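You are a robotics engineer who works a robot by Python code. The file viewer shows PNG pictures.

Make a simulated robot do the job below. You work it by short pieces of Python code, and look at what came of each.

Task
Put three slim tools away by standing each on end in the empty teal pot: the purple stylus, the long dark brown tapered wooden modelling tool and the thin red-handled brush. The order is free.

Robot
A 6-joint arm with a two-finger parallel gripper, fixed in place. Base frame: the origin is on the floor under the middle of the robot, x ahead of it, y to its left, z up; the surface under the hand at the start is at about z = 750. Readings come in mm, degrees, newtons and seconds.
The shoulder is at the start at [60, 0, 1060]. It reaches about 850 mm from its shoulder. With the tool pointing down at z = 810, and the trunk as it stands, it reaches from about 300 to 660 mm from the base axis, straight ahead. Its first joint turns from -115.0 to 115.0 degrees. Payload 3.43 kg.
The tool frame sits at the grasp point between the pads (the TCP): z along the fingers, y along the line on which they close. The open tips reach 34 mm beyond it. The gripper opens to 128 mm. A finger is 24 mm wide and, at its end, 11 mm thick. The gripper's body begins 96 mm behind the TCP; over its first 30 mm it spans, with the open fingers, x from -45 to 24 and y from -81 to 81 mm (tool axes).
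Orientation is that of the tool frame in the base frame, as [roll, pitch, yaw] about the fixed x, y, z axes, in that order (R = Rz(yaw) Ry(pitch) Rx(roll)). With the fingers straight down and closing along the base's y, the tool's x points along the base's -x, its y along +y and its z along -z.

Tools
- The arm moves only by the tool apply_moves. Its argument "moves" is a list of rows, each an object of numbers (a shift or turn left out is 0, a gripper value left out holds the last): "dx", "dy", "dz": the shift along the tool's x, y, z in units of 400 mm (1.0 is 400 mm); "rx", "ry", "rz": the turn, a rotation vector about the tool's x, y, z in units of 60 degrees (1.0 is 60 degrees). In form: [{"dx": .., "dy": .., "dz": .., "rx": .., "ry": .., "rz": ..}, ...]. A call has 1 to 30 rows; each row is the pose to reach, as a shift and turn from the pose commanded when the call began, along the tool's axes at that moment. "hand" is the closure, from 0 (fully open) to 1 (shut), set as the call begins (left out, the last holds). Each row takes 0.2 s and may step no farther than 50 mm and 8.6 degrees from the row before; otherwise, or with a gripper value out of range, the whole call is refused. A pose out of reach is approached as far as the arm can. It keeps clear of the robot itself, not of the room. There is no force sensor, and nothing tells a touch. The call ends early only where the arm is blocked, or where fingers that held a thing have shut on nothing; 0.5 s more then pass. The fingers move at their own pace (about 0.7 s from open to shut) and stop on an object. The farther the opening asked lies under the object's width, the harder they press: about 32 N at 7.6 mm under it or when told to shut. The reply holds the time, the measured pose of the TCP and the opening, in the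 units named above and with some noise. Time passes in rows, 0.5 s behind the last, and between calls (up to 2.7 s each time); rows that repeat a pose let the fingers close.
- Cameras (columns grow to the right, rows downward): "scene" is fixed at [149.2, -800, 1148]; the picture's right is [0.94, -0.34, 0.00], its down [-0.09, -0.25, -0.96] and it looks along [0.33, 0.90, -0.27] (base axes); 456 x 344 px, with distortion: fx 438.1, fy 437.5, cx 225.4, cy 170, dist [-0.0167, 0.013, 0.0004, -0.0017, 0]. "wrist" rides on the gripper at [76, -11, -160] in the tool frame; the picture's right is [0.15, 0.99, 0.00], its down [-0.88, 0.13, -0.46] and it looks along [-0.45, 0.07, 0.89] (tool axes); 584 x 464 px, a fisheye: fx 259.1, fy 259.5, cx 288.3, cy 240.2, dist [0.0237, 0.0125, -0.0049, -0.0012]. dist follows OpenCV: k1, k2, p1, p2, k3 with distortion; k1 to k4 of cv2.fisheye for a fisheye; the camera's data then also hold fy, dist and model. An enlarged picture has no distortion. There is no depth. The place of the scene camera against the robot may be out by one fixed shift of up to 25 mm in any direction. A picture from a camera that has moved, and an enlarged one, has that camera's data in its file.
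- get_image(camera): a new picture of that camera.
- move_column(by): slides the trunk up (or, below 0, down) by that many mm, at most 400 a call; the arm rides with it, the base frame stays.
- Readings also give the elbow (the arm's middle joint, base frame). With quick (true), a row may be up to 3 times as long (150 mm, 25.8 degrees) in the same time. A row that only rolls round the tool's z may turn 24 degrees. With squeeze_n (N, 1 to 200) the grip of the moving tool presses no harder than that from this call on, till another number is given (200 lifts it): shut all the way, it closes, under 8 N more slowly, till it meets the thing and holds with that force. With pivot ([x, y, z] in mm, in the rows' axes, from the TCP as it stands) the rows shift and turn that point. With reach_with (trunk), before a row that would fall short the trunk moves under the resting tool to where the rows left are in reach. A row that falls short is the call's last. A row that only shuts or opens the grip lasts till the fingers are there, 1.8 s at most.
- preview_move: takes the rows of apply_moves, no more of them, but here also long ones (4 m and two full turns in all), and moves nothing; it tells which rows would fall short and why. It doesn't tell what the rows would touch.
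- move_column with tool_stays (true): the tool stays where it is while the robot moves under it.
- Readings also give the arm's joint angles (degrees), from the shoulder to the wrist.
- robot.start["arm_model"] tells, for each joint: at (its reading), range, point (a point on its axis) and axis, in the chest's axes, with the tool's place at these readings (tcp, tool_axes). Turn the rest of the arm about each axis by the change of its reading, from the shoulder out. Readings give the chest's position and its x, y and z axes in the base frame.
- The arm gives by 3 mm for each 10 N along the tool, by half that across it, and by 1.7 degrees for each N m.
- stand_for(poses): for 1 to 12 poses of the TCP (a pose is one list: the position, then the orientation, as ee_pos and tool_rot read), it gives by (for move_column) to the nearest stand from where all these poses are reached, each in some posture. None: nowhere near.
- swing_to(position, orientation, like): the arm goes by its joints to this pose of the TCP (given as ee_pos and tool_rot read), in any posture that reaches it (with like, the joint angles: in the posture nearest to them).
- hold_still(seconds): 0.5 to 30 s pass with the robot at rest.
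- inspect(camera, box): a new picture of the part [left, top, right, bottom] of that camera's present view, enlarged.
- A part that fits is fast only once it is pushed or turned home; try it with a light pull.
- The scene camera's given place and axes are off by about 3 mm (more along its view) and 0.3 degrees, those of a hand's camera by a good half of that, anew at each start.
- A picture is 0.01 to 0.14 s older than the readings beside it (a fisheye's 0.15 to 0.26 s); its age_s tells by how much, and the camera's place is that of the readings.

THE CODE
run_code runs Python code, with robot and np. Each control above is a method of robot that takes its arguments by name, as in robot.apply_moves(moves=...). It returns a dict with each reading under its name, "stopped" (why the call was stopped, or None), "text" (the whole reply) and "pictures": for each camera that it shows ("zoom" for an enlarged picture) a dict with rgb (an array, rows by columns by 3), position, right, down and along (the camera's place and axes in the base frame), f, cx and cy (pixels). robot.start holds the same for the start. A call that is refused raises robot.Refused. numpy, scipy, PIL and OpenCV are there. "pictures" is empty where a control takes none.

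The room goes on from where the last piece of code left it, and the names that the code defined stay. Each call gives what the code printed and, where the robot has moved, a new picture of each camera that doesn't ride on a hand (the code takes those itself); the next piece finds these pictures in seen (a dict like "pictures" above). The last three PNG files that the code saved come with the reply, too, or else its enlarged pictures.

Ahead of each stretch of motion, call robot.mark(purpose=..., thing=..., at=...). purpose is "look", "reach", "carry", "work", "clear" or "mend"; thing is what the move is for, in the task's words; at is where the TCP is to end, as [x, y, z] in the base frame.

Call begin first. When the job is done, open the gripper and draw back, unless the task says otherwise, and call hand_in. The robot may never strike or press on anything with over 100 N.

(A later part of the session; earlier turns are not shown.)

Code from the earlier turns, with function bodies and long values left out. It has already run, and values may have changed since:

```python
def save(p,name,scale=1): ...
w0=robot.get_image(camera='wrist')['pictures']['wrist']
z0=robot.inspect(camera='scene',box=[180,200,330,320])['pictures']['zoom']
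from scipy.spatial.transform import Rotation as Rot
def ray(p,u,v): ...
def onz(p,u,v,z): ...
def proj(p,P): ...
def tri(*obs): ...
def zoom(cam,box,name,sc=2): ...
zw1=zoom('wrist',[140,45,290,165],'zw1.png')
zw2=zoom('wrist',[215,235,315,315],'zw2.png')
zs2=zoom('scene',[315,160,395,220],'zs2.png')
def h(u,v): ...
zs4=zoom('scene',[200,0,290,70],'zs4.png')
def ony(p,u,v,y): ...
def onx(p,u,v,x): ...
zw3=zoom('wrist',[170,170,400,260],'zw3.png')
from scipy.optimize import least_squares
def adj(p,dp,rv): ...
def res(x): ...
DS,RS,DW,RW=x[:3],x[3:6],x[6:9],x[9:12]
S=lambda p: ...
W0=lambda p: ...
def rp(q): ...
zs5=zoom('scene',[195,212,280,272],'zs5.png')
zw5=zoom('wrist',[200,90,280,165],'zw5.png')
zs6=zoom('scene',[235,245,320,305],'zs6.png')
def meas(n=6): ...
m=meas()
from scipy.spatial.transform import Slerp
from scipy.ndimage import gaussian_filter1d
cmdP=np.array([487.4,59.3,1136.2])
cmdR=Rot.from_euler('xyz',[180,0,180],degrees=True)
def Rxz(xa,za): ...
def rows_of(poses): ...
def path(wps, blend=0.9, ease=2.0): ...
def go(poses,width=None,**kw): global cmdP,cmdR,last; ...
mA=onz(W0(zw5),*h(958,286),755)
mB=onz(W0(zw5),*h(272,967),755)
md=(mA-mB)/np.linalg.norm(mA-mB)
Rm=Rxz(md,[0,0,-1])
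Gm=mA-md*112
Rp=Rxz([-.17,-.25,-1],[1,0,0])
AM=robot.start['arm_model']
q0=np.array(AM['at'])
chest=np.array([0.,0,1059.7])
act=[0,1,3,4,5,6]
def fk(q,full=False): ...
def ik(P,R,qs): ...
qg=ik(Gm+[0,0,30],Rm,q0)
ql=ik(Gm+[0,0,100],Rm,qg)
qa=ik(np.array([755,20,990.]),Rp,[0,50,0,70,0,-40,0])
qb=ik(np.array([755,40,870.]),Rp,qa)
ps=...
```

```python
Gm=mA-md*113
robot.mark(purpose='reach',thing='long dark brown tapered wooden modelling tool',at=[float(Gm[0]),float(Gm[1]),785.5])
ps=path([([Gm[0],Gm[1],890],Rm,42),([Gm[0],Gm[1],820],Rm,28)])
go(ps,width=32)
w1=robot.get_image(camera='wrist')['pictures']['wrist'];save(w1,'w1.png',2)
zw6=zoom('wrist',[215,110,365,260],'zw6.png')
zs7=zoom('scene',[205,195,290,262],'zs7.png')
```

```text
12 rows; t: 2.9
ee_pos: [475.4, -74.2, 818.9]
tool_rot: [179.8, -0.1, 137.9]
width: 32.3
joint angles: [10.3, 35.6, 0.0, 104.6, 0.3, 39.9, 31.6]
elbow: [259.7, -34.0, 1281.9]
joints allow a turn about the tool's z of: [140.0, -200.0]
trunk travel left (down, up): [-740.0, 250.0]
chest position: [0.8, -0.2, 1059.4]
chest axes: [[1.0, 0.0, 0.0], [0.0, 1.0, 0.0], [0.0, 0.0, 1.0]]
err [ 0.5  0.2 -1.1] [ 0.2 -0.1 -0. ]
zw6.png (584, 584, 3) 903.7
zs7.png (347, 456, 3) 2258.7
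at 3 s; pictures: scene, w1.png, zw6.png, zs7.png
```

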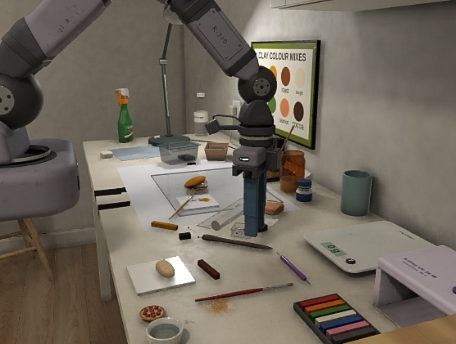

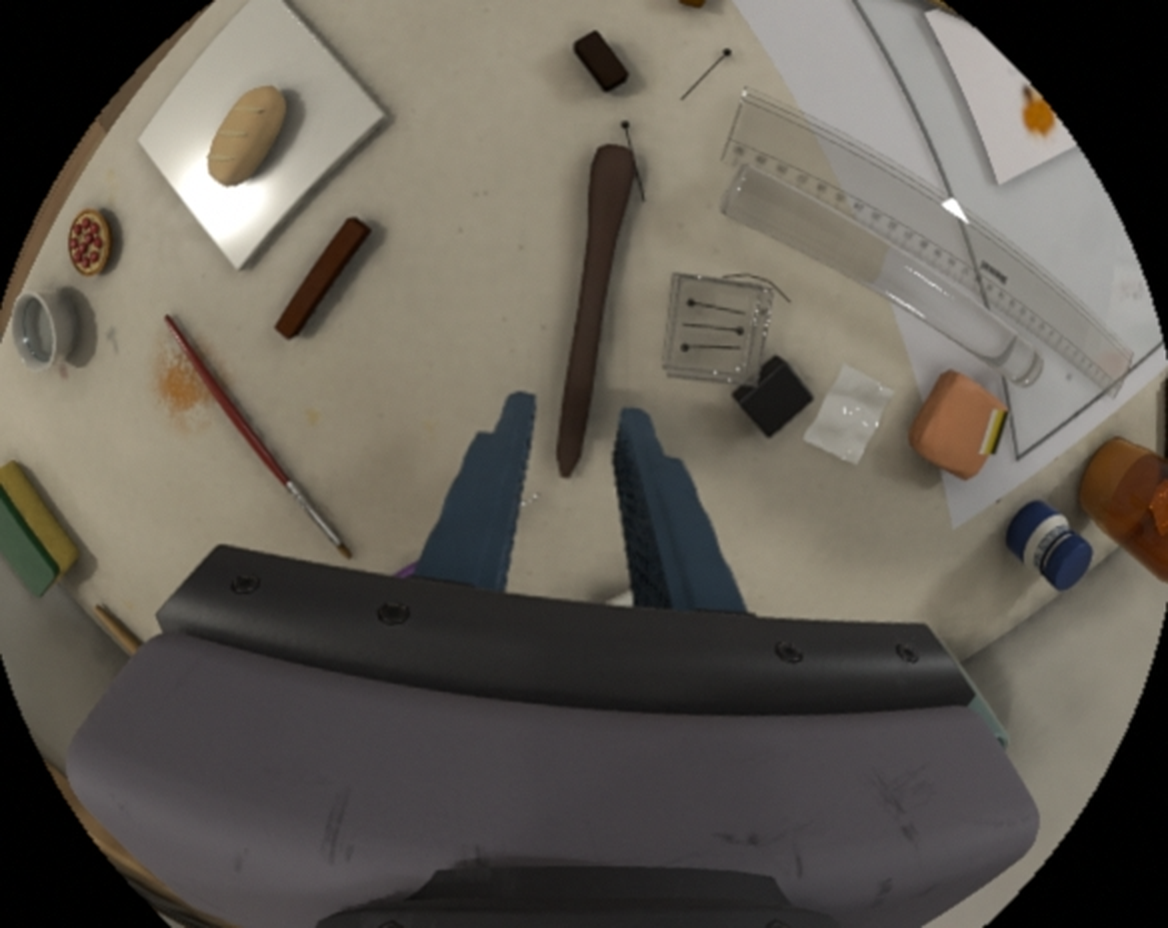

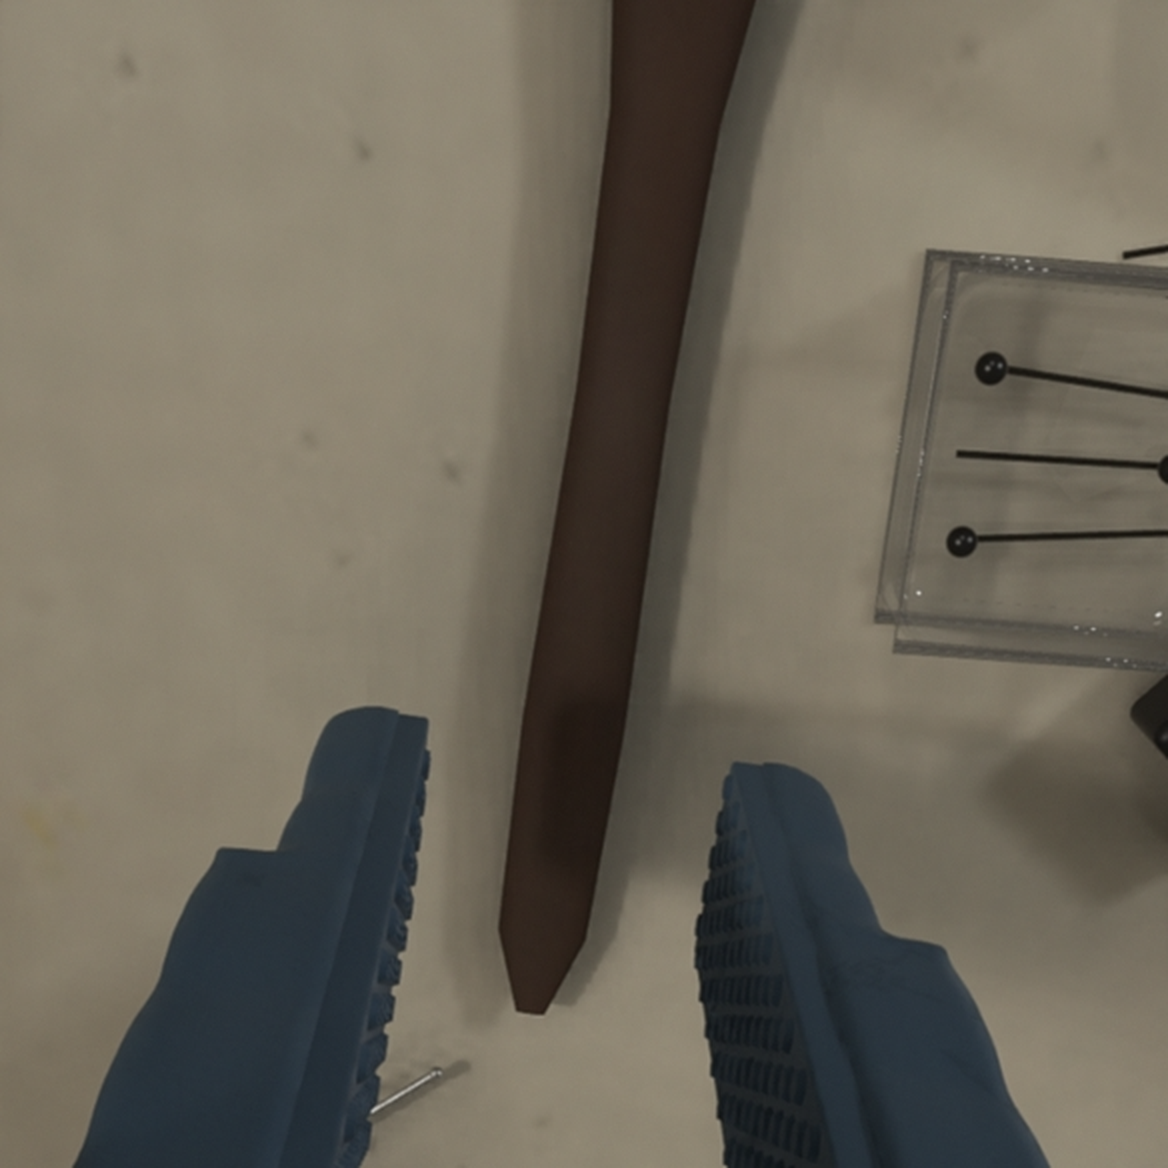

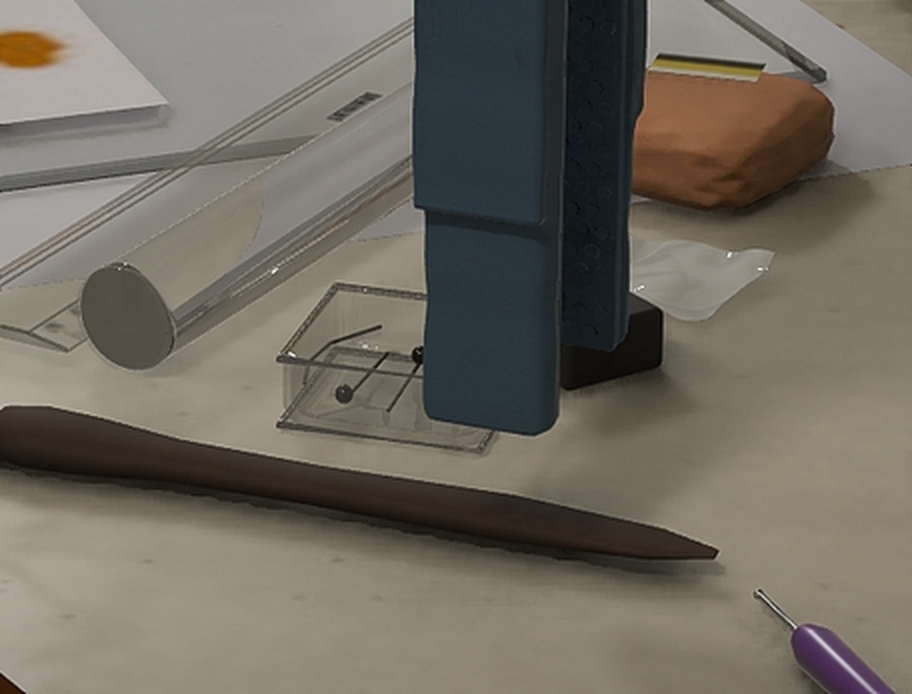

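```python
R0=Rot.from_euler('xyz',[180,0,180],degrees=True);P0=np.array([487.2,59.3,1136.1])
P1=np.array(last['ee_pos']);R1=Rot.from_euler('xyz',last['tool_rot'],degrees=True)
camT=R0.inv().apply(w0['position']-P0);print(camT,R1.inv().apply(w1['position']-P1),w1['position'],zw6['position'],w0['position'],zw5['position'],zw1['position'],zw2['position'],zw3['position'])
PIC={'zw1':(zw1,R0),'zw2':(zw2,R0),'zw3':(zw3,R0),'zw5':(zw5,R0),'zw6':(zw6,R1),'w1':(w1,R1),'z0':(z0,None),'zs4':(zs4,None),'zs5':(zs5,None),'zs6':(zs6,None),'zs7':(zs7,None)}
def H(u,v): return (2*u+.5,2*v+.5)
OB={'styb':{'zw5':(173,957),'zw6':(436,1074),'zs5':(877,458),'zs7':(758,594),'zs6':(446,104)},
'mtip':{'zw5':(272,967),'zw6':(530,1013),'zs5':(833,416),'zs7':(716,553)},
'pin1':{'zw5':(854,797),'zw6':(991,368),'zs5':(446,250),'zs7':(344,393)},
'pin3':{'zw5':(769,889),'zw6':(961,541),'zs5':(543,263)},
'pin0':{'zw5':(1021,249),'w1':(625,125),'zs5':(37,292)},
'stya':{'zw1':(278,973),'zs6':(814,452)},
'bend':{'zw1':(278,264),'z0':H(55,290),'w1':(168,317)},
'bfer':{'zw1':(304,713),'zs6':(299,498),'w1':(288,483)},
'btip':{'zw1':(314,896),'zs6':(626,444),'w1':(349,556)},
't1':{'zw5':(580,327),'zw6':(362,151)},'t2':{'zw5':(474,146),'zw6':(126,66)},'t3':{'zw5':(490,565),'zw6':(451,467),'zs5':(465,451)},'t4':{'zw5':(413,461),'zw6':(309,437)},
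't5':{'zw1':(429,671),'zs6':(92,413),'w1':(312,417)}}
FIX=[('zs4',P0+R0.apply(a),uv) for a,uv in [([-12,64.6,34],(312,629)),([12,64.6,34],(210,630)),([12,-64.6,34],(433,652))]]
FIX+=[('zw3',P0+R0.apply(a),uv) for a,uv in [([12,64.6,34],(991,583)),([-12,64.6,34],(953,703)),([12,-64.6,34],(213,470)),([-12,-64.6,34],(214,603))]]
FIX+=[('zw6',P1+R1.apply(a),uv) for a,uv in [([12,-16.7,34],(428,718)),([12,16.7,34],(733,762))]]
FIX+=[('zs7',P1+R1.apply(a),uv) for a,uv in [([-12,16.7,34],(612,351)),([0,-27,34],(481,428))]]
def cal(p,Rt,x):
    return adj(p,x[:3],x[3:6]) if Rt is None else adj(p,Rt.apply(x[6:9]),Rt.apply(x[9:12]))
def bundle():
    names=list(OB)
    X0=np.concatenate([tri(*[(cal(*PIC[k],np.r_[DS,RS,np.zeros(6)]),*h(*uv)) for k,uv in OB[n].items()])[0] for n in names])
    def f(x):
        C={k:cal(*v,x) for k,v in PIC.items()};r=[]
        def e(k,X,uv):
            o,d=ray(C[k],*h(*uv));v=X-o;return (v-d*(v@d))/.5
        for i,n in enumerate(names):
            X=x[13+3*i:16+3*i]
            for k,uv in OB[n].items():r+=list(e(k,X,uv))
            if n[0]=='t':r.append((X[2]-x[12])/.1)
        for k,X,uv in FIX:r+=list(e(k,X,uv)/1.3)
        return np.r_[r,x[:3]/15,x[3:6]/.3,x[6:9]/2,x[9:12]/.2]
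    s=least_squares(f,np.r_[DS,RS,np.zeros(6),750,X0]);x=s.x
    sd=np.sqrt(np.diag(np.linalg.inv(s.jac.T@s.jac)))
    print(np.round(x[:13],2).tolist(),'sd',np.round(sd[:13],2).tolist(),'rms',s.fun.std(),abs(s.fun).max())
    D={n:x[13+3*i:16+3*i] for i,n in enumerate(names)};print(D);return x[:13],D
XC,D=bundle()
c=cal(w1,R1,XC);mA=onz(c,*h(614,145),XC[12]+4.5);mB=D['mtip']
print(mA,mB,R1.inv().apply(mA-P1),R1.inv().apply(mB-P1))
```

```text
[  76.   -10.2 -159.6] [  76.2  -10.9 -160.2] [411.4 -31.8 979.2] [411.4 -31.8 979.2] [ 411.2   49.1 1295.7] [ 411.2   49.1 1295.7] [ 411.2   49.1 1295.7] [ 411.2   49.1 1295.7] [ 411.2   49.1 1295.7]
[-4.49, -10.07, -19.85, 0.48, -0.06, -0.05, -2.33, 0.15, 3.09, -0.13, -0.01, 0.07, 745.62] sd [2.31, 1.52, 2.78, 0.16, 0.11, 0.14, 0.42, 0.41, 0.59, 0.05, 0.07, 0.13, 0.61] rms 0.8380283512869323 4.426007877857501
{'styb': array([ 504.4, -115.9,  752.6]), 'mtip': array([503.7, -99.4, 753.7]), 'pin1': array([463.9,  -7.1, 755.1]), 'pin3': array([479.6, -19.5, 754.9]), 'pin0': array([384.8,  10.6, 750.8]), 'stya': array([ 504.1, -244.5,  751.8]), 'bend': array([ 309.6, -220.9,  749.9]), 'bfer': array([ 423.2, -227. ,  750.4]), 'btip': array([ 477.7, -230.4,  750.4]), 't1': array([404.6, -55.2, 745.6]), 't2': array([383.1, -72.1, 745.6]), 't3': array([440.4, -68.5, 745.5]), 't4': array([426.5, -79.9, 745.6]), 't5': array([ 405.5, -188.1,  745.7])}
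[389.7   1.7 750.1] [503.7 -99.4 753.7] [114.3  -1.4  69. ] [-38.    0.   65.2]
at 3 s; pictures: none, as the robot has not moved
```

```python
HH={'styb':4.2,'stya':4.2,'pin0':2.0,'bfer':3.4,'mtip':4.3}
ST={'zw1':0,'zw2':0,'zw3':0,'zw5':0,'zw6':1,'w1':1}
FIXT=[('zs4',0,a,uv) for a,uv in [([-12,64.6,34],(312,629)),([12,64.6,34],(210,630)),([12,-64.6,34],(433,652))]]
FIXT+=[('zw3',0,a,uv) for a,uv in [([12,64.6,34],(991,583)),([-12,64.6,34],(953,703)),([12,-64.6,34],(213,470)),([-12,-64.6,34],(214,603))]]
FIXT+=[('zw6',1,a,uv) for a,uv in [([12,-16.7,34],(428,718)),([12,16.7,34],(733,762))]]
FIXT+=[('zs7',1,a,uv) for a,uv in [([-12,16.7,34],(612,351)),([0,-27,34],(481,428))]]
Rc=Rot.from_matrix(np.stack([w0['right'],w0['down'],w0['along']],1));RcT=R0.inv()*Rc
def toolpose(w):
    R=Rot.from_matrix(np.stack([w['right'],w['down'],w['along']],1))*RcT.inv();return w['position']-R.apply([76.1,-10.6,-159.9]),R
STP=[toolpose(w0),toolpose(w1)]
for P,R in STP:print(P,np.round(R.as_euler('xyz',degrees=True),2).tolist())
def bundle(verbose=True):
    names=list(OB);ns=len(STP);n0=15+6*ns
    X0=np.concatenate([tri(*[(cal(*PIC[k],np.r_[DS,RS,np.zeros(6)]),*h(*uv)) for k,uv in OB[n].items()])[0] for n in names])
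    def f(x,pr=False):
        C={k:cal(*v,x) for k,v in PIC.items()};r=[]
        for k,s in ST.items():
            d=x[15+6*s:21+6*s];v=C[k]['position']-STP[s][0];C[k]=adj(C[k],d[:3]+Rot.from_rotvec(np.radians(d[3:])).apply(v)-v,d[3:])
        def e(k,X,uv,n):
            o,d=ray(C[k],*h(*uv));v=X-o;q=(v-d*(v@d))
            if pr and np.linalg.norm(q)>.5:print(n,k,q)
            return q/(.8 if k in('w1','z0') else .4)
        for i,n in enumerate(names):
            X=x[n0+3*i:n0+3+3*i]
            for k,uv in OB[n].items():r+=list(e(k,X,uv,n))
            if n[0]=='t':r.append((X[2]-x[12])/.1)
            if n in HH:r.append((X[2]-x[12]-HH[n])/.6)
        for k,s,a,uv in FIXT:
            d=x[15+6*s:21+6*s];a=np.array(a,float)+[0,np.sign(a[1])*x[14],x[13]]
            r+=list(e(k,STP[s][0]+d[:3]+(Rot.from_rotvec(np.radians(d[3:]))*STP[s][1]).apply(a),uv,'fix')/1.3)
        return np.r_[r,x[:3]/15,x[3:6]/.3,x[6:9]/2,x[9:12]/.2,x[13]/.7,x[14]/.5,x[15:n0]/np.tile([.4,.4,.4,.12,.12,.12],ns)]
    s=least_squares(f,np.r_[DS,RS,np.zeros(6),750,0,0,np.zeros(6*ns),X0]);x=s.x;f(x,verbose)
    sd=np.sqrt(np.diag(np.linalg.inv(s.jac.T@s.jac)))
    print(np.round(x[:n0],2).tolist(),'sd',np.round(sd[:13],2).tolist(),'rms',s.fun.std(),abs(s.fun).max())
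    D={n:x[n0+3*i:n0+3+3*i] for i,n in enumerate(names)};print(D);return x[:13],D
XC,D=bundle()
```

```text
[ 487.3   59.7 1135.8] [180.0, 0.0, 180.0]
[474.9 -74.2 819.1] [179.87, -0.18, 138.01]
pin0 w1 [-0.3  0.8  0.2]
pin0 zs5 [ 0.2 -0.3 -0.6]
stya zw1 [-0.4  0.3 -0.2]
stya zs6 [ 0.4 -0.3 -0. ]
bend z0 [ 0.4 -0.3 -0.3]
bend w1 [-1.1 -0.1  0.6]
btip w1 [ 1.2 -0.   0.4]
t3 zw5 [ 0.9 -0.9  0.2]
t3 zw6 [ 1.2 -1.3  0.3]
t3 zs5 [-2.1  2.2  2.7]
t5 zs6 [ 0.1 -0.5 -0.7]
t5 w1 [-0.3  0.9 -0.6]
fix zs4 [ 0.3 -0.1 -0.4]
fix zw3 [-0.6 -0.  -0.2]
fix zw3 [ 0.6 -0.1  0.3]
fix zs7 [ 0.5 -0.1  0.3]
[-3.39, -8.92, -15.65, 0.28, 0.12, -0.02, -2.36, 0.13, 2.89, -0.1, 0.03, -0.05, 747.41, -0.39, 0.15, -0.01, -0.19, 0.09, 0.12, 0.02, 0.01, 0.01, 0.2, -0.07, 0.0, 0.03, -0.01] sd [2.42, 1.85, 2.56, 0.14, 0.12, 0.15, 0.53, 0.53, 0.89, 0.12, 0.12, 0.12, 0.93] rms 1.0260793469547758 6.741046028451052
{'styb': array([ 504.3, -115.2,  752.8]), 'mtip': array([503.6, -98.8, 753.6]), 'pin1': array([463.5,  -6.7, 755.4]), 'pin3': array([479.3, -19.1, 755.3]), 'pin0': array([384.3,  11.2, 750.6]), 'stya': array([ 504.3, -243.6,  752.1]), 'bend': array([ 309.6, -220.4,  751.1]), 'bfer': array([ 423.3, -226.3,  751.1]), 'btip': array([ 478. , -229.5,  751.1]), 't1': array([404.5, -54.8, 747.4]), 't2': array([383.1, -71.6, 747.4]), 't3': array([440. , -68.1, 747.2]), 't4': array([426.3, -79.2, 747.4]), 't5': array([ 405.4, -186.9,  747.5])}
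at 3 s; pictures: none, as the robot has not moved
```

```python
del OB['t3']['zs5']
XC,D=bundle()
zs8=zoom('scene',[268,245,312,283],'zs8.png')
zs9=zoom('scene',[195,50,310,190],'zs9.png')
```

```text
bend w1 [-0.9 -0.1  0.5]
btip w1 [1.3 0.  0.3]
t5 w1 [-0.1  0.5 -0.3]
fix zw3 [-0.5 -0.2 -0.2]
[-4.41, -7.61, -11.24, -0.04, 0.09, -0.09, -1.77, 0.14, 1.82, -0.07, -0.02, -0.06, 749.18, -0.25, 0.36, -0.06, 0.1, -0.03, 0.07, 0.03, 0.01, 0.07, -0.1, 0.03, -0.04, 0.03, -0.01] sd [2.42, 1.85, 2.62, 0.14, 0.12, 0.15, 0.53, 0.53, 0.89, 0.12, 0.12, 0.12, 0.94] rms 0.35769693421807336 1.6595216087582276
{'styb': array([ 504.4, -115.9,  753.3]), 'mtip': array([503.7, -99.4, 754.1]), 'pin1': array([463.7,  -7. , 755. ]), 'pin3': array([479.4, -19.4, 754.9]), 'pin0': array([384.3,  10.6, 751.1]), 'stya': array([ 504.3, -244.3,  753.3]), 'bend': array([ 309.4, -221. ,  752. ]), 'bfer': array([ 423.2, -226.9,  752.3]), 'btip': array([ 478. , -230.1,  752. ]), 't1': array([404.2, -54.9, 749.2]), 't2': array([382.9, -71.7, 749.2]), 't3': array([438.7, -67. , 749.2]), 't4': array([426. , -79.3, 749.2]), 't5': array([ 405.3, -187.5,  749.2])}
zs8.png (347, 456, 3) 3974.7
zs9.png (347, 456, 3) 1081.2
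at 3 s; pictures: zs8.png, zs9.png
```

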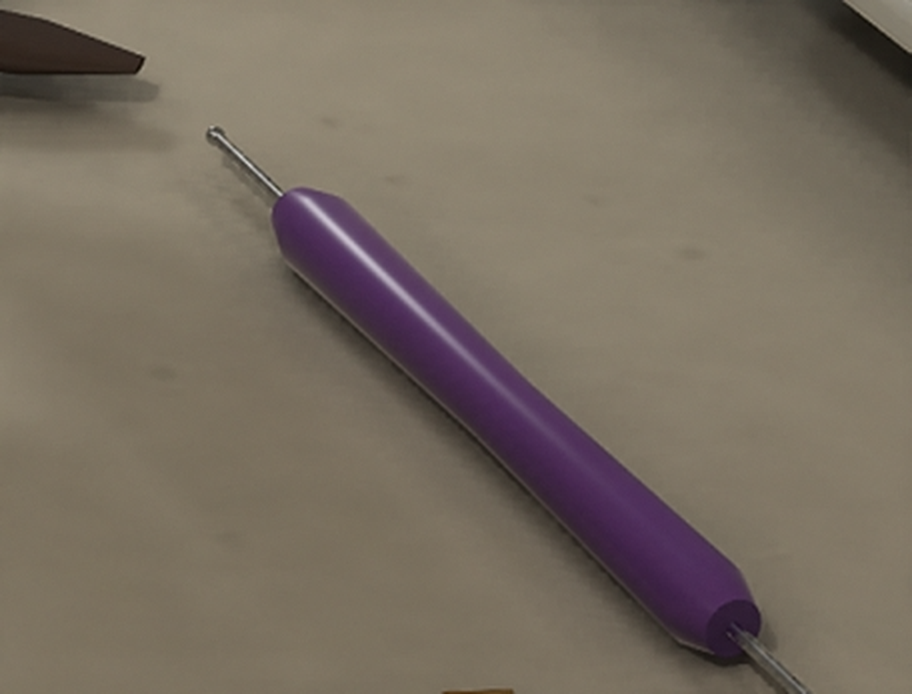

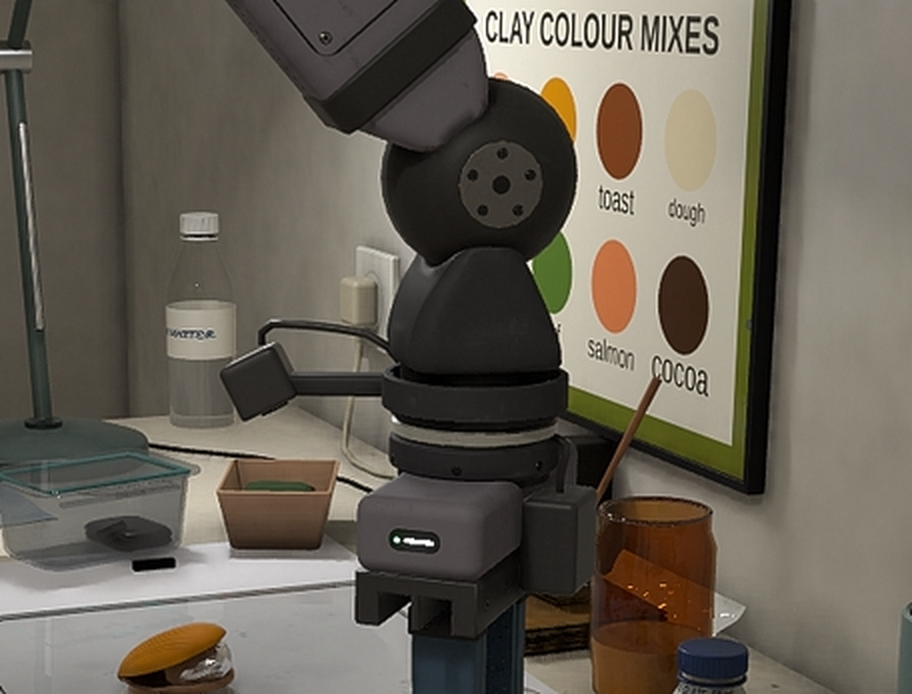

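```python
cmdP=cmdP+[0.2,0.2,-0.8]
S=lambda p:cal(p,None,XC)
c=cal(w1,R1,XC);mA=onz(c,*h(614,145),754);mB=D['mtip'].copy();mB[2]=754
md=(mA-mB)/np.linalg.norm(mA-mB);Rm=Rxz(md,[0,0,-1]);Gm=mA-md*113;print(mA,mB,Gm)
go(path([([Gm[0],Gm[1],784.8],Rm,14)],blend=.6))
go([(cmdP,cmdR)],width=0,squeeze_n=18)
zw7=zoom('wrist',[215,60,385,260],'zw7.png')
zs10=zoom('scene',[195,212,280,272],'zs10.png')
```

```text
[389.4   1.4 754. ] [503.7 -99.4 754. ] [474.1 -73.4 754. ]
5 rows; t: 4.2
ee_pos: [473.0, -74.8, 785.4]
tool_rot: [179.9, -0.1, 138.4]
width: 32.3
joint angles: [10.3, 40.1, 0.0, 104.8, 0.4, 35.1, 31.1]
elbow: [276.4, -37.5, 1265.2]
joints allow a turn about the tool's z of: [140.0, -200.0]
trunk travel left (down, up): [-740.0, 250.0]
chest position: [0.8, -0.2, 1059.4]
chest axes: [[1.0, 0.0, 0.0], [0.0, 1.0, 0.0], [0.0, 0.0, 1.0]]
err [-1.1 -1.4  0.6] [ 0.1  0.  -0.2]
1 rows; t: 5.7
ee_pos: [472.9, -74.8, 785.4]
tool_rot: [179.9, -0.1, 138.4]
width: 10.8
joint angles: [10.3, 40.1, 0.0, 104.9, 0.4, 35.1, 31.1]
elbow: [276.4, -37.5, 1265.2]
joints allow a turn about the tool's z of: [140.0, -200.0]
trunk travel left (down, up): [-740.0, 250.0]
chest position: [0.8, -0.2, 1059.4]
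chest axes: [[1.0, 0.0, 0.0], [0.0, 1.0, 0.0], [0.0, 0.0, 1.0]]
err [-1.2 -1.4  0.6] [ 0.1  0.  -0.2]
zw7.png (584, 584, 3) 620.0
zs10.png (347, 456, 3) 2348.4
at 6 s; pictures: scene, zw7.png, zs10.png
```

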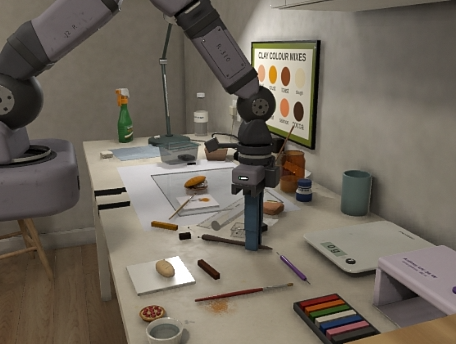

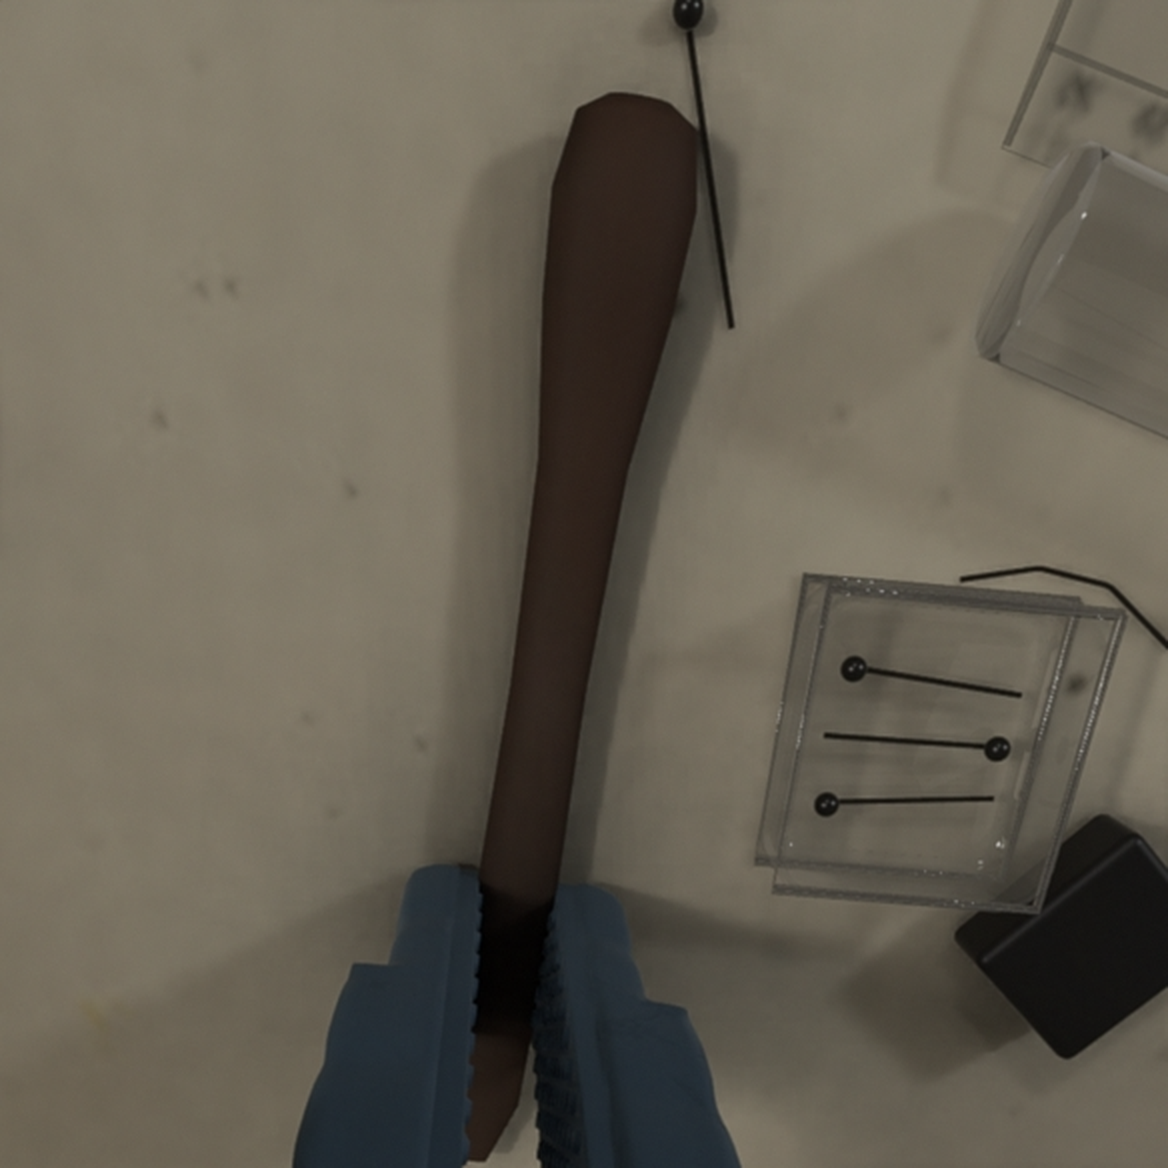

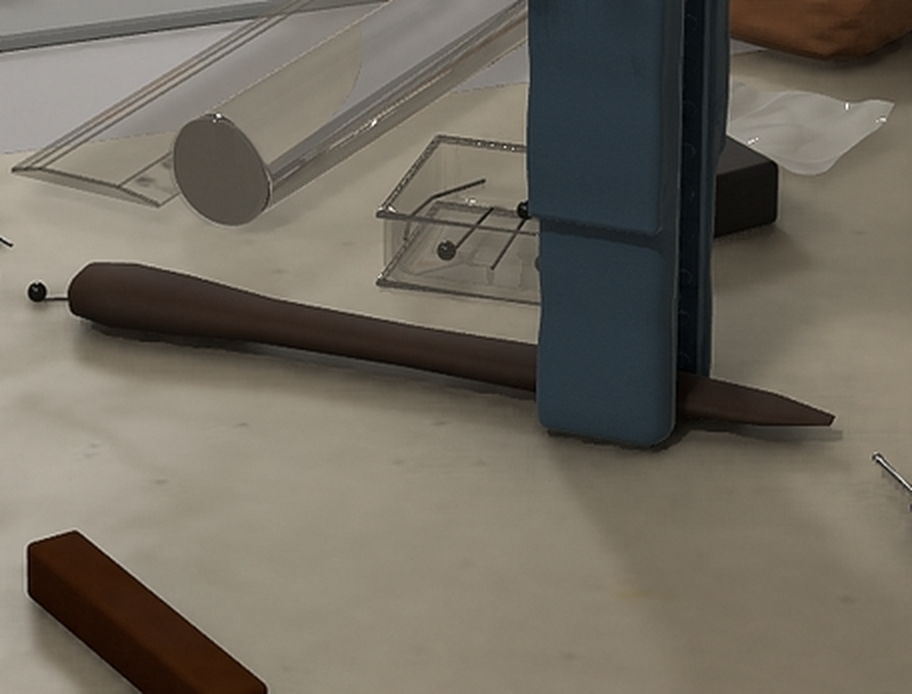

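```python
POT=np.array([785.,23.5]);RIM=846.
def potR(head,az,tilt):
    up=np.array([np.sin(np.radians(tilt))*np.cos(np.radians(az)),np.sin(np.radians(tilt))*np.sin(np.radians(az)),np.cos(np.radians(tilt))])
    hd=np.array([np.cos(np.radians(head)),np.sin(np.radians(head)),0]);hd[2]=-(hd@up)/up[2]
    return Rxz(-up,hd)
def jpath(wps,blend=1.0,ease=2.0,deg=7.6):
    # wps: (q, mm per row); blended in joint space
    Q=[ik(cmdP,cmdR,last['joint angles'])]+[np.array(w[0]) for w in wps];T=[0];QQ=[Q[0]]
    for i,w in enumerate(wps):
        a=fk(Q[i])
        for s in np.linspace(0,1,11)[1:]:
            q=Q[i]+(Q[i+1]-Q[i])*s;b=fk(q)
            T.append(T[-1]+max(np.linalg.norm(a[0]-b[0])/w[1],np.degrees((a[1].inv()*b[1]).magnitude())/deg,.01));QQ.append(q);a=b
    pad=ease*blend;dt=.02;t=np.arange(-pad-4*blend,T[-1]+pad+4*blend,dt)
    Qd=gaussian_filter1d(np.stack([np.interp(t,T,np.array(QQ)[:,k]) for k in range(7)],1),blend/dt,axis=0,mode='nearest')
    t0=-pad*.6;n=int(np.ceil(T[-1]+pad*.8-t0));ts=np.linspace(t0,T[-1]+pad*.8,n+1)[1:]
    qs=[Qd[int(round((s-t[0])/dt))] for s in ts[:-1]]+[Q[-1]]
    return [fk(q) for q in qs],qs
def show(ps,qs,foot):
    for (P,R),q in zip(ps,qs):print(P,'foot',P+R.apply(foot),'cam',P+R.apply([96,-11,-170]),'q',q[act])
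footT=np.array([113,0,31.]);Rp=potR(20,55,16)
Pa=np.array([POT[0]-2,POT[1]-3,RIM+22])-Rp.apply(footT)
qn=ik(cmdP,cmdR,last['joint angles'])
ql=ik(cmdP+[0,0,45],cmdR,qn);qa=ik(Pa,Rp,[10,45,0,90,30,-45,-30]);print(qa)
def mid(qa_,qb_,s,up):
    q=qa_+(qb_-qa_)*s;P,R=fk(q)
    # raise the wrist only, the wrist joints keep their course
    def f(v):
        qq=q.copy();qq[[0,1,3]]=v;return fk(qq)[0]-(P+up)
    q[[0,1,3]]=least_squares(f,q[[0,1,3]]).x;return q
ps,qs=jpath([(ql,25),(mid(ql,qa,.2,[-15,0,55]),42),(mid(ql,qa,.5,[-10,0,80]),42),(mid(ql,qa,.8,[0,0,55]),42),(qa,30)])
show(ps,qs,footT)
print(robot.preview_move(moves=rows_of(ps+[(Pa+[-3,-5,-110],Rp)]))['text'])
```

```text
[  5.7  48.6   0.   86.3 -42.7 -38.4  20.5]
[474.6 -73.5 792. ] foot [389.9   1.2 760.9] cam [395.2 -18.2 961.9] q [ 10.   39.2 104.9  -0.   35.9  31.4]
[476.4 -74.2 805.2] foot [391.6   0.1 773.3] cam [395.6 -18.6 974.4] q [ 10.   37.4 104.9  -0.2  37.2  31.3]
[482.5 -76.9 823.5] foot [397.6  -4.2 788.2] cam [396.1 -20.3 989.5] q [ 10.   34.7 105.2  -0.9  37.8  31.1]
[495.9 -82.5 841.5] foot [411.3 -13.7 798.6] cam [397.2 -23.9 999.9] q [  9.9  32.1 105.8  -2.6  35.9  30.7]
[515.9 -89.5 859.7] foot [432.7 -26.8 806.1] cam [ 400.1  -29.4 1005.5] q [  9.7  29.8 106.6  -5.   31.7  30.1]
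[538.7 -95.2 877.5] foot [458.2 -39.6 813. ] cam [ 405.9  -35.6 1008.1] q [  9.5  28.1 107.   -7.6  26.9  29.4]
[564.9 -98.8 894. ] foot [488.3 -51.4 819.1] cam [ 416.2  -42.2 1007.6] q [  9.2  27.4 106.6 -10.4  21.6  28.7]
[592.7 -99.8 908.8] foot [521.  -60.7 824.8] cam [ 430.3  -48.6 1004.9] q [  8.9  27.7 105.6 -13.3  16.3  28. ]
[621.  -97.9 924.3] foot [555.5 -67.3 832. ] cam [ 446.8  -54.5 1001.8] q [  8.6  28.4 104.2 -16.2  10.9  27.2]
[647.7 -93.  940. ] foot [589.3 -70.7 840.8] cam [464.3 -59.5 999.1] q [  8.2  29.4 102.7 -19.1   5.5  26.5]
[673.9 -84.8 954.7] foot [623.7 -70.7 849.8] cam [483.7 -63.7 995.3] q [  7.9  30.9 100.8 -22.1  -0.2  25.7]
[698.4 -73.6 966.6] foot [657.  -67.1 857.2] cam [504.3 -66.7 989.6] q [  7.5  32.9  98.7 -25.2  -5.8  24.9]
[721.2 -59.  976.9] foot [689.3 -59.3 864.2] cam [525.9 -68.2 982.7] q [  7.2  35.3  96.3 -28.3 -11.7  24.1]
[740.2 -41.8 985.3] foot [718.2 -47.8 870.4] cam [546.7 -68.  975.3] q [  6.8  37.8  94.  -31.5 -17.6  23.3]
[755.5 -21.2 990.1] foot [743.6 -31.8 874. ] cam [566.7 -65.8 965.5] q [  6.5  40.7  91.6 -34.8 -23.7  22.5]
[765.7   0.6 989.8] foot [763.  -12.9 873.5] cam [584.  -61.9 953.3] q [  6.1  43.8  89.4 -37.9 -29.6  21.7]
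[770.7  20.2 986.9] foot [775.6   5.3 870.8] cam [597.  -57.1 941.5] q [  5.9  46.5  87.7 -40.6 -34.6  21. ]
[772.2  31.4 984.7] foot [781.1  16.2 868.8] cam [603.5 -54.  934.7] q [  5.7  48.   86.7 -42.1 -37.4  20.6]
[772.5  35.7 983.7] foot [783.   20.5 868. ] cam [605.9 -52.7 932. ] q [  5.7  48.6  86.3 -42.7 -38.4  20.5]
every row is in reach
at 6 s; pictures: scene
```

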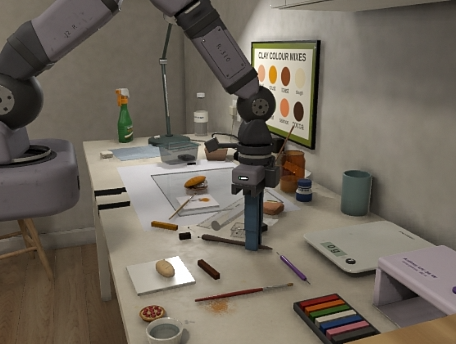

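```python
W0=lambda p:cal(p,R0,XC);x=XC
sp=least_squares(rp,[780,20,850,35]);print(sp.x,sp.fun)
print('wall',onz(W0(zw2),*h(0,592),749.5),onz(S(zs2),*h(810,685),749.5))
def jbest(wps,**k):
    best=None
    for e in np.arange(1.7,2.6,.1):
        ps,qs=jpath(wps,ease=e,**k);j=np.array(qs)[:,5];m=abs(np.r_[j,(j[1:]+j[:-1])/2]).min()
        if best is None or m>best[0]:best=(m,ps,qs)
    return best[1],best[2]
```

```text
[786.   24.3 844.6  34.2] [ 0.1  1.  -0.3  0.6  0.8  0.5  0.2  0.5 -0.5  0.7 -0.4 -0.2  0.2 -0.2
  0.2  0.7 -0.4 -0.3 -0.2 -1. ]
wall [822.8 -89.1 749.5] [822.6 -47.  749.5]
at 6 s; pictures: none, as the robot has not moved
```

```python
POT=np.array([785.5,24.]);RIM=845.
Pa=np.array([POT[0]-3,POT[1]-3,RIM+20])-Rp.apply(footT);qa=ik(Pa,Rp,qa)
ps,qs=jbest([(ql,25),(mid(ql,qa,.2,[-15,0,55]),42),(mid(ql,qa,.5,[-10,10,82]),42),(mid(ql,qa,.8,[0,0,57]),42),(qa,30)])
Pf=np.array([POT[0]-5.5,POT[1]-8,759])-Rp.apply(footT)
robot.mark(purpose='carry',thing='long dark brown tapered wooden modelling tool',at=Pf.tolist())
go(ps)
w2=robot.get_image(camera='wrist')['pictures']['wrist'];save(w2,'w2.png',2)
zs11=zoom('scene',[300,95,420,220],'zs11.png')
P2=np.array(last['ee_pos']);R2=Rot.from_euler('xyz',last['tool_rot'],degrees=True)
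print(proj(S(zs11),P2+R2.apply(footT))*2+.5,proj(cal(w2,R2,XC),P2+R2.apply(footT))*2+.5,proj(cal(w2,R2,XC),[*POT,RIM])*2+.5)
```

```text
19 rows; t: 9.9
ee_pos: [772.5, 36.0, 980.7]
tool_rot: [-146.4, 74.1, -125.1]
width: 10.8
joint angles: [5.7, 48.8, 0.0, 86.4, -42.5, -38.8, 20.3]
elbow: [302.5, -25.5, 1227.1]
joints allow a turn about the tool's z of: [150.0, -190.0]
trunk travel left (down, up): [-740.0, 250.0]
chest position: [0.9, -0.3, 1059.4]
chest axes: [[1.0, 0.0, -0.0002], [0.0, 1.0, 0.0001], [0.0002, -0.0001, 1.0]]
err [ 0.5 -0.2 -0. ] [0.1 0.  0.2]
zs11.png (347, 456, 3) 1207.4
[[443.3 396.4]] [[623.8 128.2]] [[642.7  88.2]]
at 10 s; pictures: scene, w2.png, zs11.png
```

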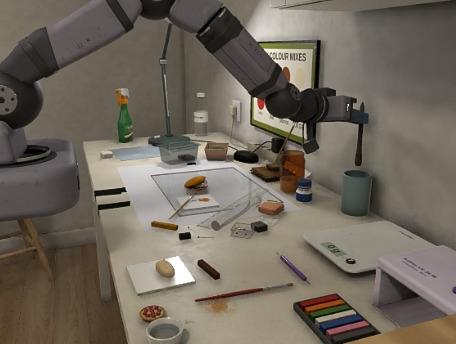

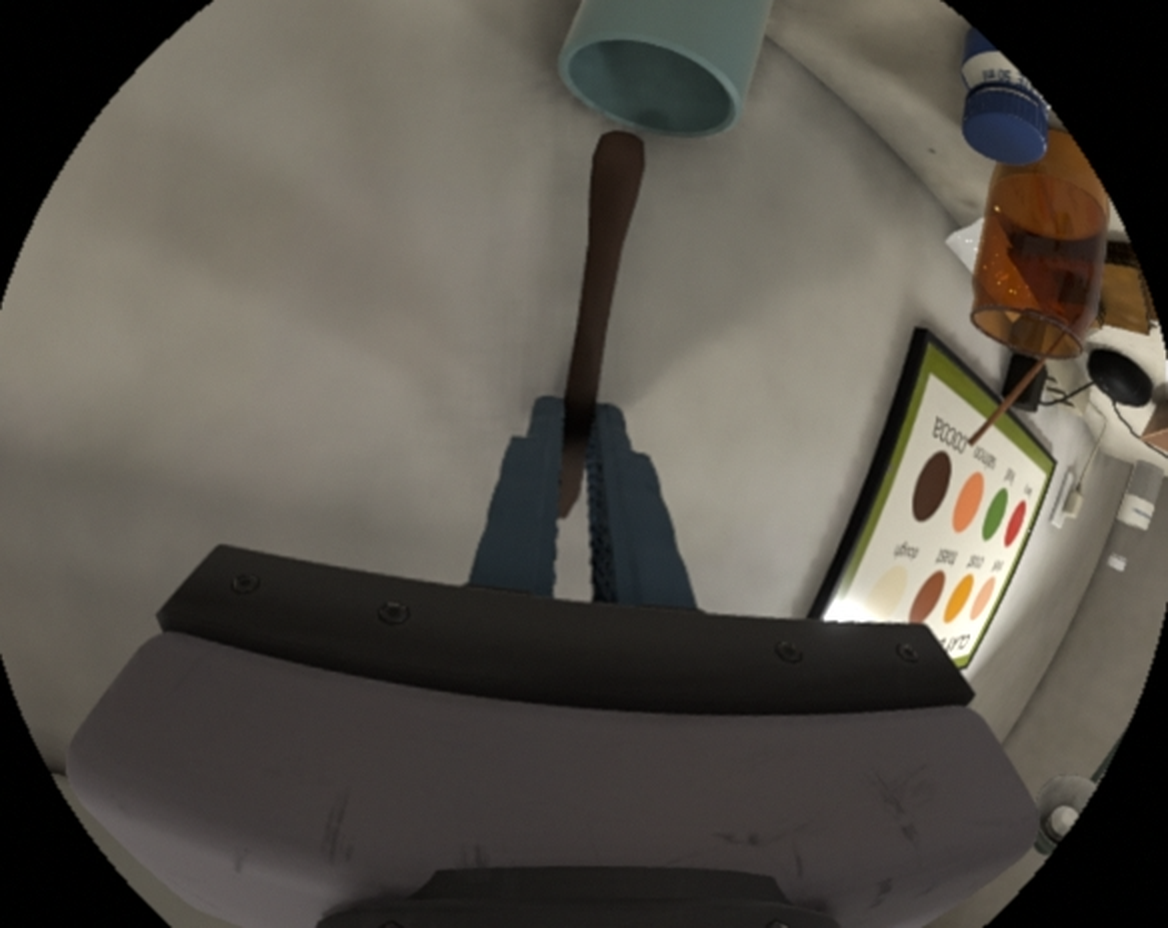

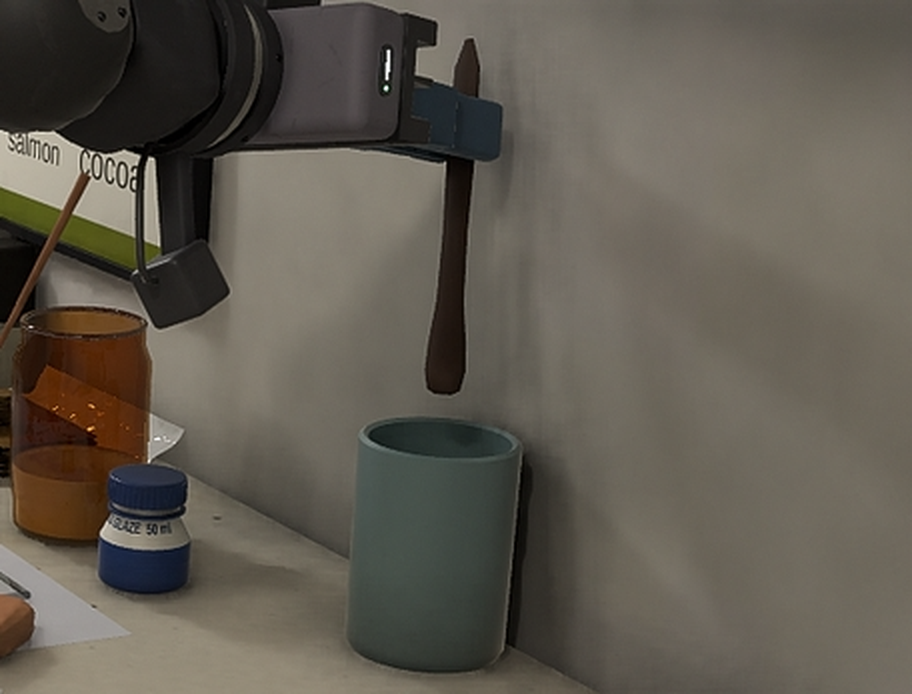

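```python
c2=cal(w2,R2,XC)
rim_w2=[(560,65),(610,34),(741,105),(690,137),(620,122),(690,53)]
def rp2(q): return rp(q)+[1.5*(np.hypot(*(onz(c2,*h(*uv),q[2])[:2]-q[:2]))-q[3]) for uv in rim_w2]
sp=least_squares(rp2,[780,20,850,35]);print(sp.x,sp.fun)
assert np.linalg.norm(sp.x[:2]-POT)<4
POT=sp.x[:2].copy()
Pf=np.array([POT[0]-6,POT[1]-8,758])-Rp.apply(footT)
go(path([(Pf+[0,0,15],Rp,24),(Pf,Rp,10)],blend=.7))
w3=robot.get_image(camera='wrist')['pictures']['wrist'];save(w3,'w3.png',2)
zs12=zoom('scene',[290,130,410,230],'zs12.png')
```

```text
[785.7  25.5 844.8  33.8] [-0.1  0.3  0.4  1.6  1.5  0.3  1.2 -0.1  1.1  1.1 -1.2  1.  -0.2 -0.9
  0.9  0.9  0.5 -0.   0.7 -1.5 -2.5 -1.5  1.1  0.9  0.3 -0.9]
8 rows; t: 11.7
ee_pos: [769.2, 32.5, 874.9]
tool_rot: [-146.2, 74.2, -125.1]
width: 10.8
joint angles: [6.1, 63.5, 0.0, 81.9, -36.2, -46.9, 11.2]
elbow: [338.1, -30.2, 1160.6]
joints allow a turn about the tool's z of: [160.0, -180.0]
trunk travel left (down, up): [-740.0, 250.0]
chest position: [0.9, -0.2, 1059.4]
chest axes: [[1.0, 0.0, -0.0001], [0.0, 1.0, 0.0], [0.0001, 0.0, 1.0]]
err [ 0.  -0.2  1.2] [ 0.2 -0.1  0. ]
zs12.png (347, 456, 3) 1510.7
at 12 s; pictures: scene, w3.png, zs12.png
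```

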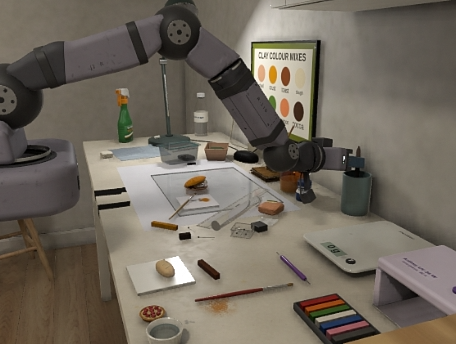

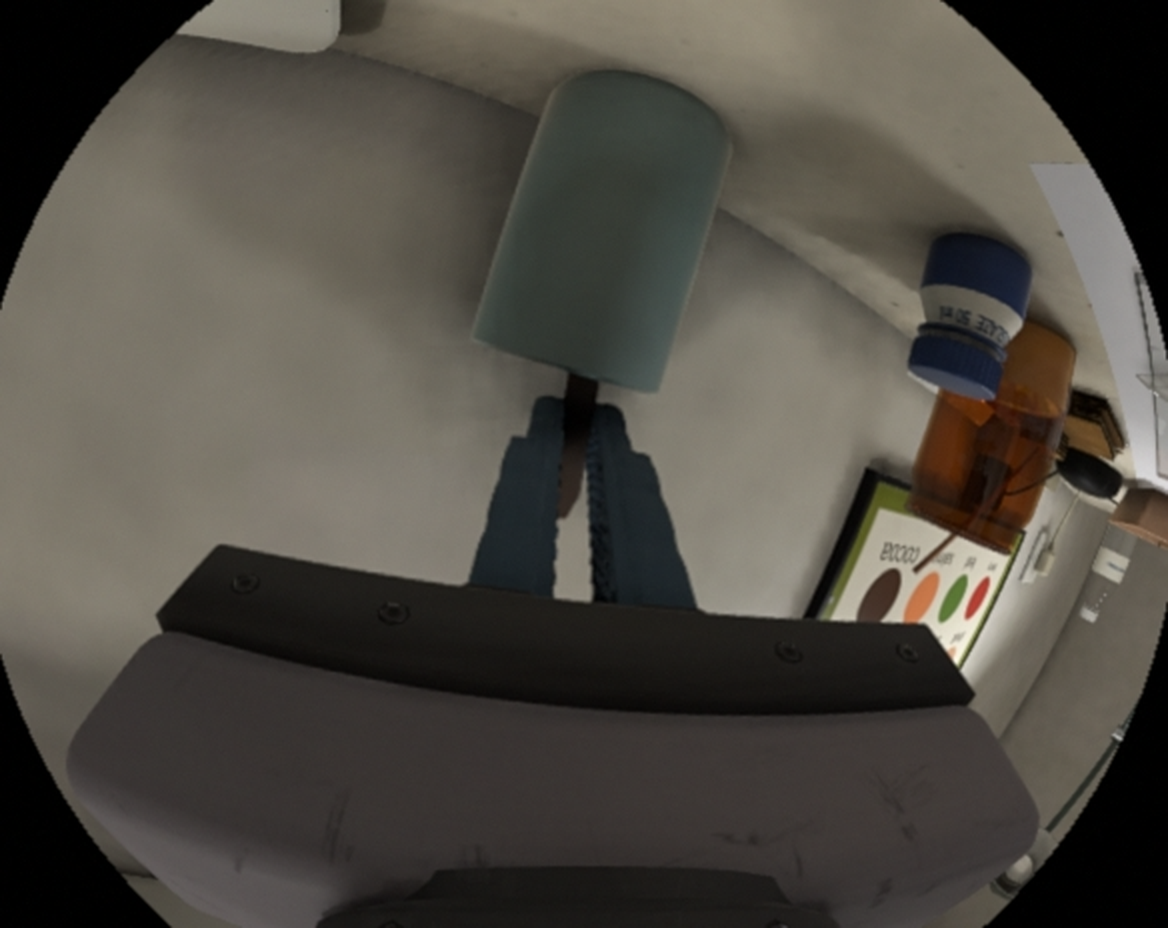

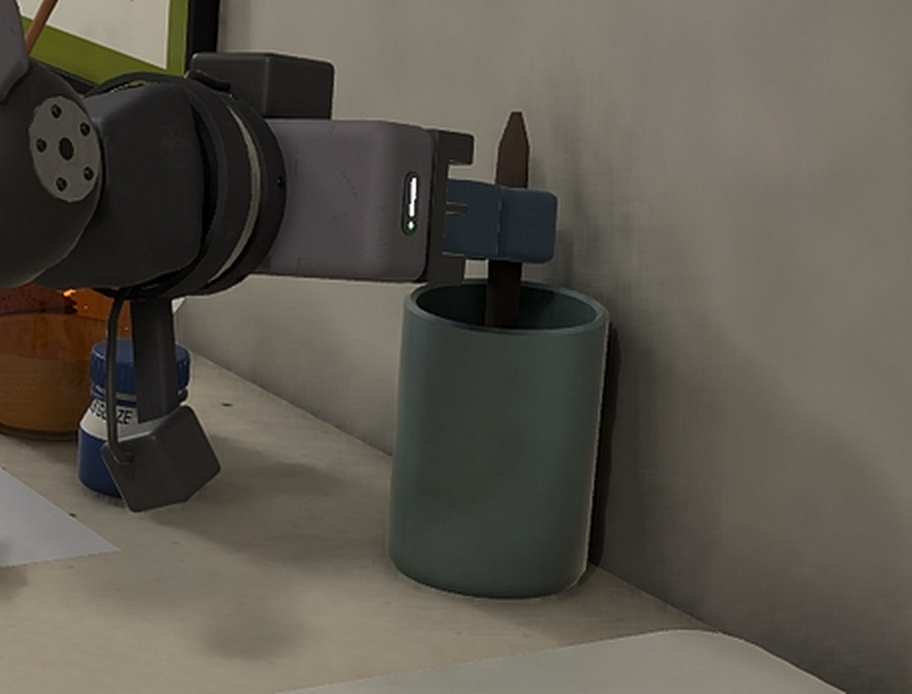

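```python
Pb=cmdP+Rp.apply([0,0,-55])+[0,0,5]
robot.mark(purpose='clear',thing='long dark brown tapered wooden modelling tool',at=Pb.tolist())
go([(cmdP,cmdR)],width=27)
zs13=zoom('scene',[310,130,410,220],'zs13.png')
go(path([(Pb,Rp,22)],blend=.7))
zs14=zoom('scene',[310,130,410,220],'zs14.png')
zw8=zoom('wrist',[210,40,390,270],'zw8.png');R8=cmdR
```

```text
1 rows; t: 12.3
ee_pos: [769.2, 32.4, 875.0]
tool_rot: [-146.1, 74.1, -125.0]
width: 26.7
joint angles: [6.1, 63.5, 0.0, 81.9, -36.2, -46.9, 11.2]
elbow: [338.1, -30.2, 1160.6]
joints allow a turn about the tool's z of: [160.0, -180.0]
trunk travel left (down, up): [-740.0, 250.0]
chest position: [0.8, -0.2, 1059.4]
chest axes: [[1.0, 0.0, 0.0], [0.0, 1.0, 0.0], [0.0, 0.0, 1.0]]
err [ 0.  -0.3  1.3] [ 0.1 -0.   0. ]
zs13.png (347, 456, 3) 1679.3
5 rows; t: 13.7
ee_pos: [718.6, 14.5, 892.1]
tool_rot: [-146.2, 74.2, -125.2]
width: 26.7
joint angles: [9.2, 54.9, 0.0, 97.5, -36.3, -53.5, 7.4]
elbow: [320.4, -41.0, 1200.7]
joints allow a turn about the tool's z of: [160.0, -180.0]
trunk travel left (down, up): [-740.0, 250.0]
chest position: [0.9, -0.2, 1059.4]
chest axes: [[1.0, 0.0, -0.0001], [0.0, 1.0, 0.0], [0.0001, 0.0, 1.0]]
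err [-0.3  0.1  0.8] [ 0.2 -0.1 -0.1]
zs14.png (347, 456, 3) 1679.3
zw8.png (584, 584, 3) 516.5
at 14 s; pictures: scene, zs13.png, zs14.png, zw8.png
```

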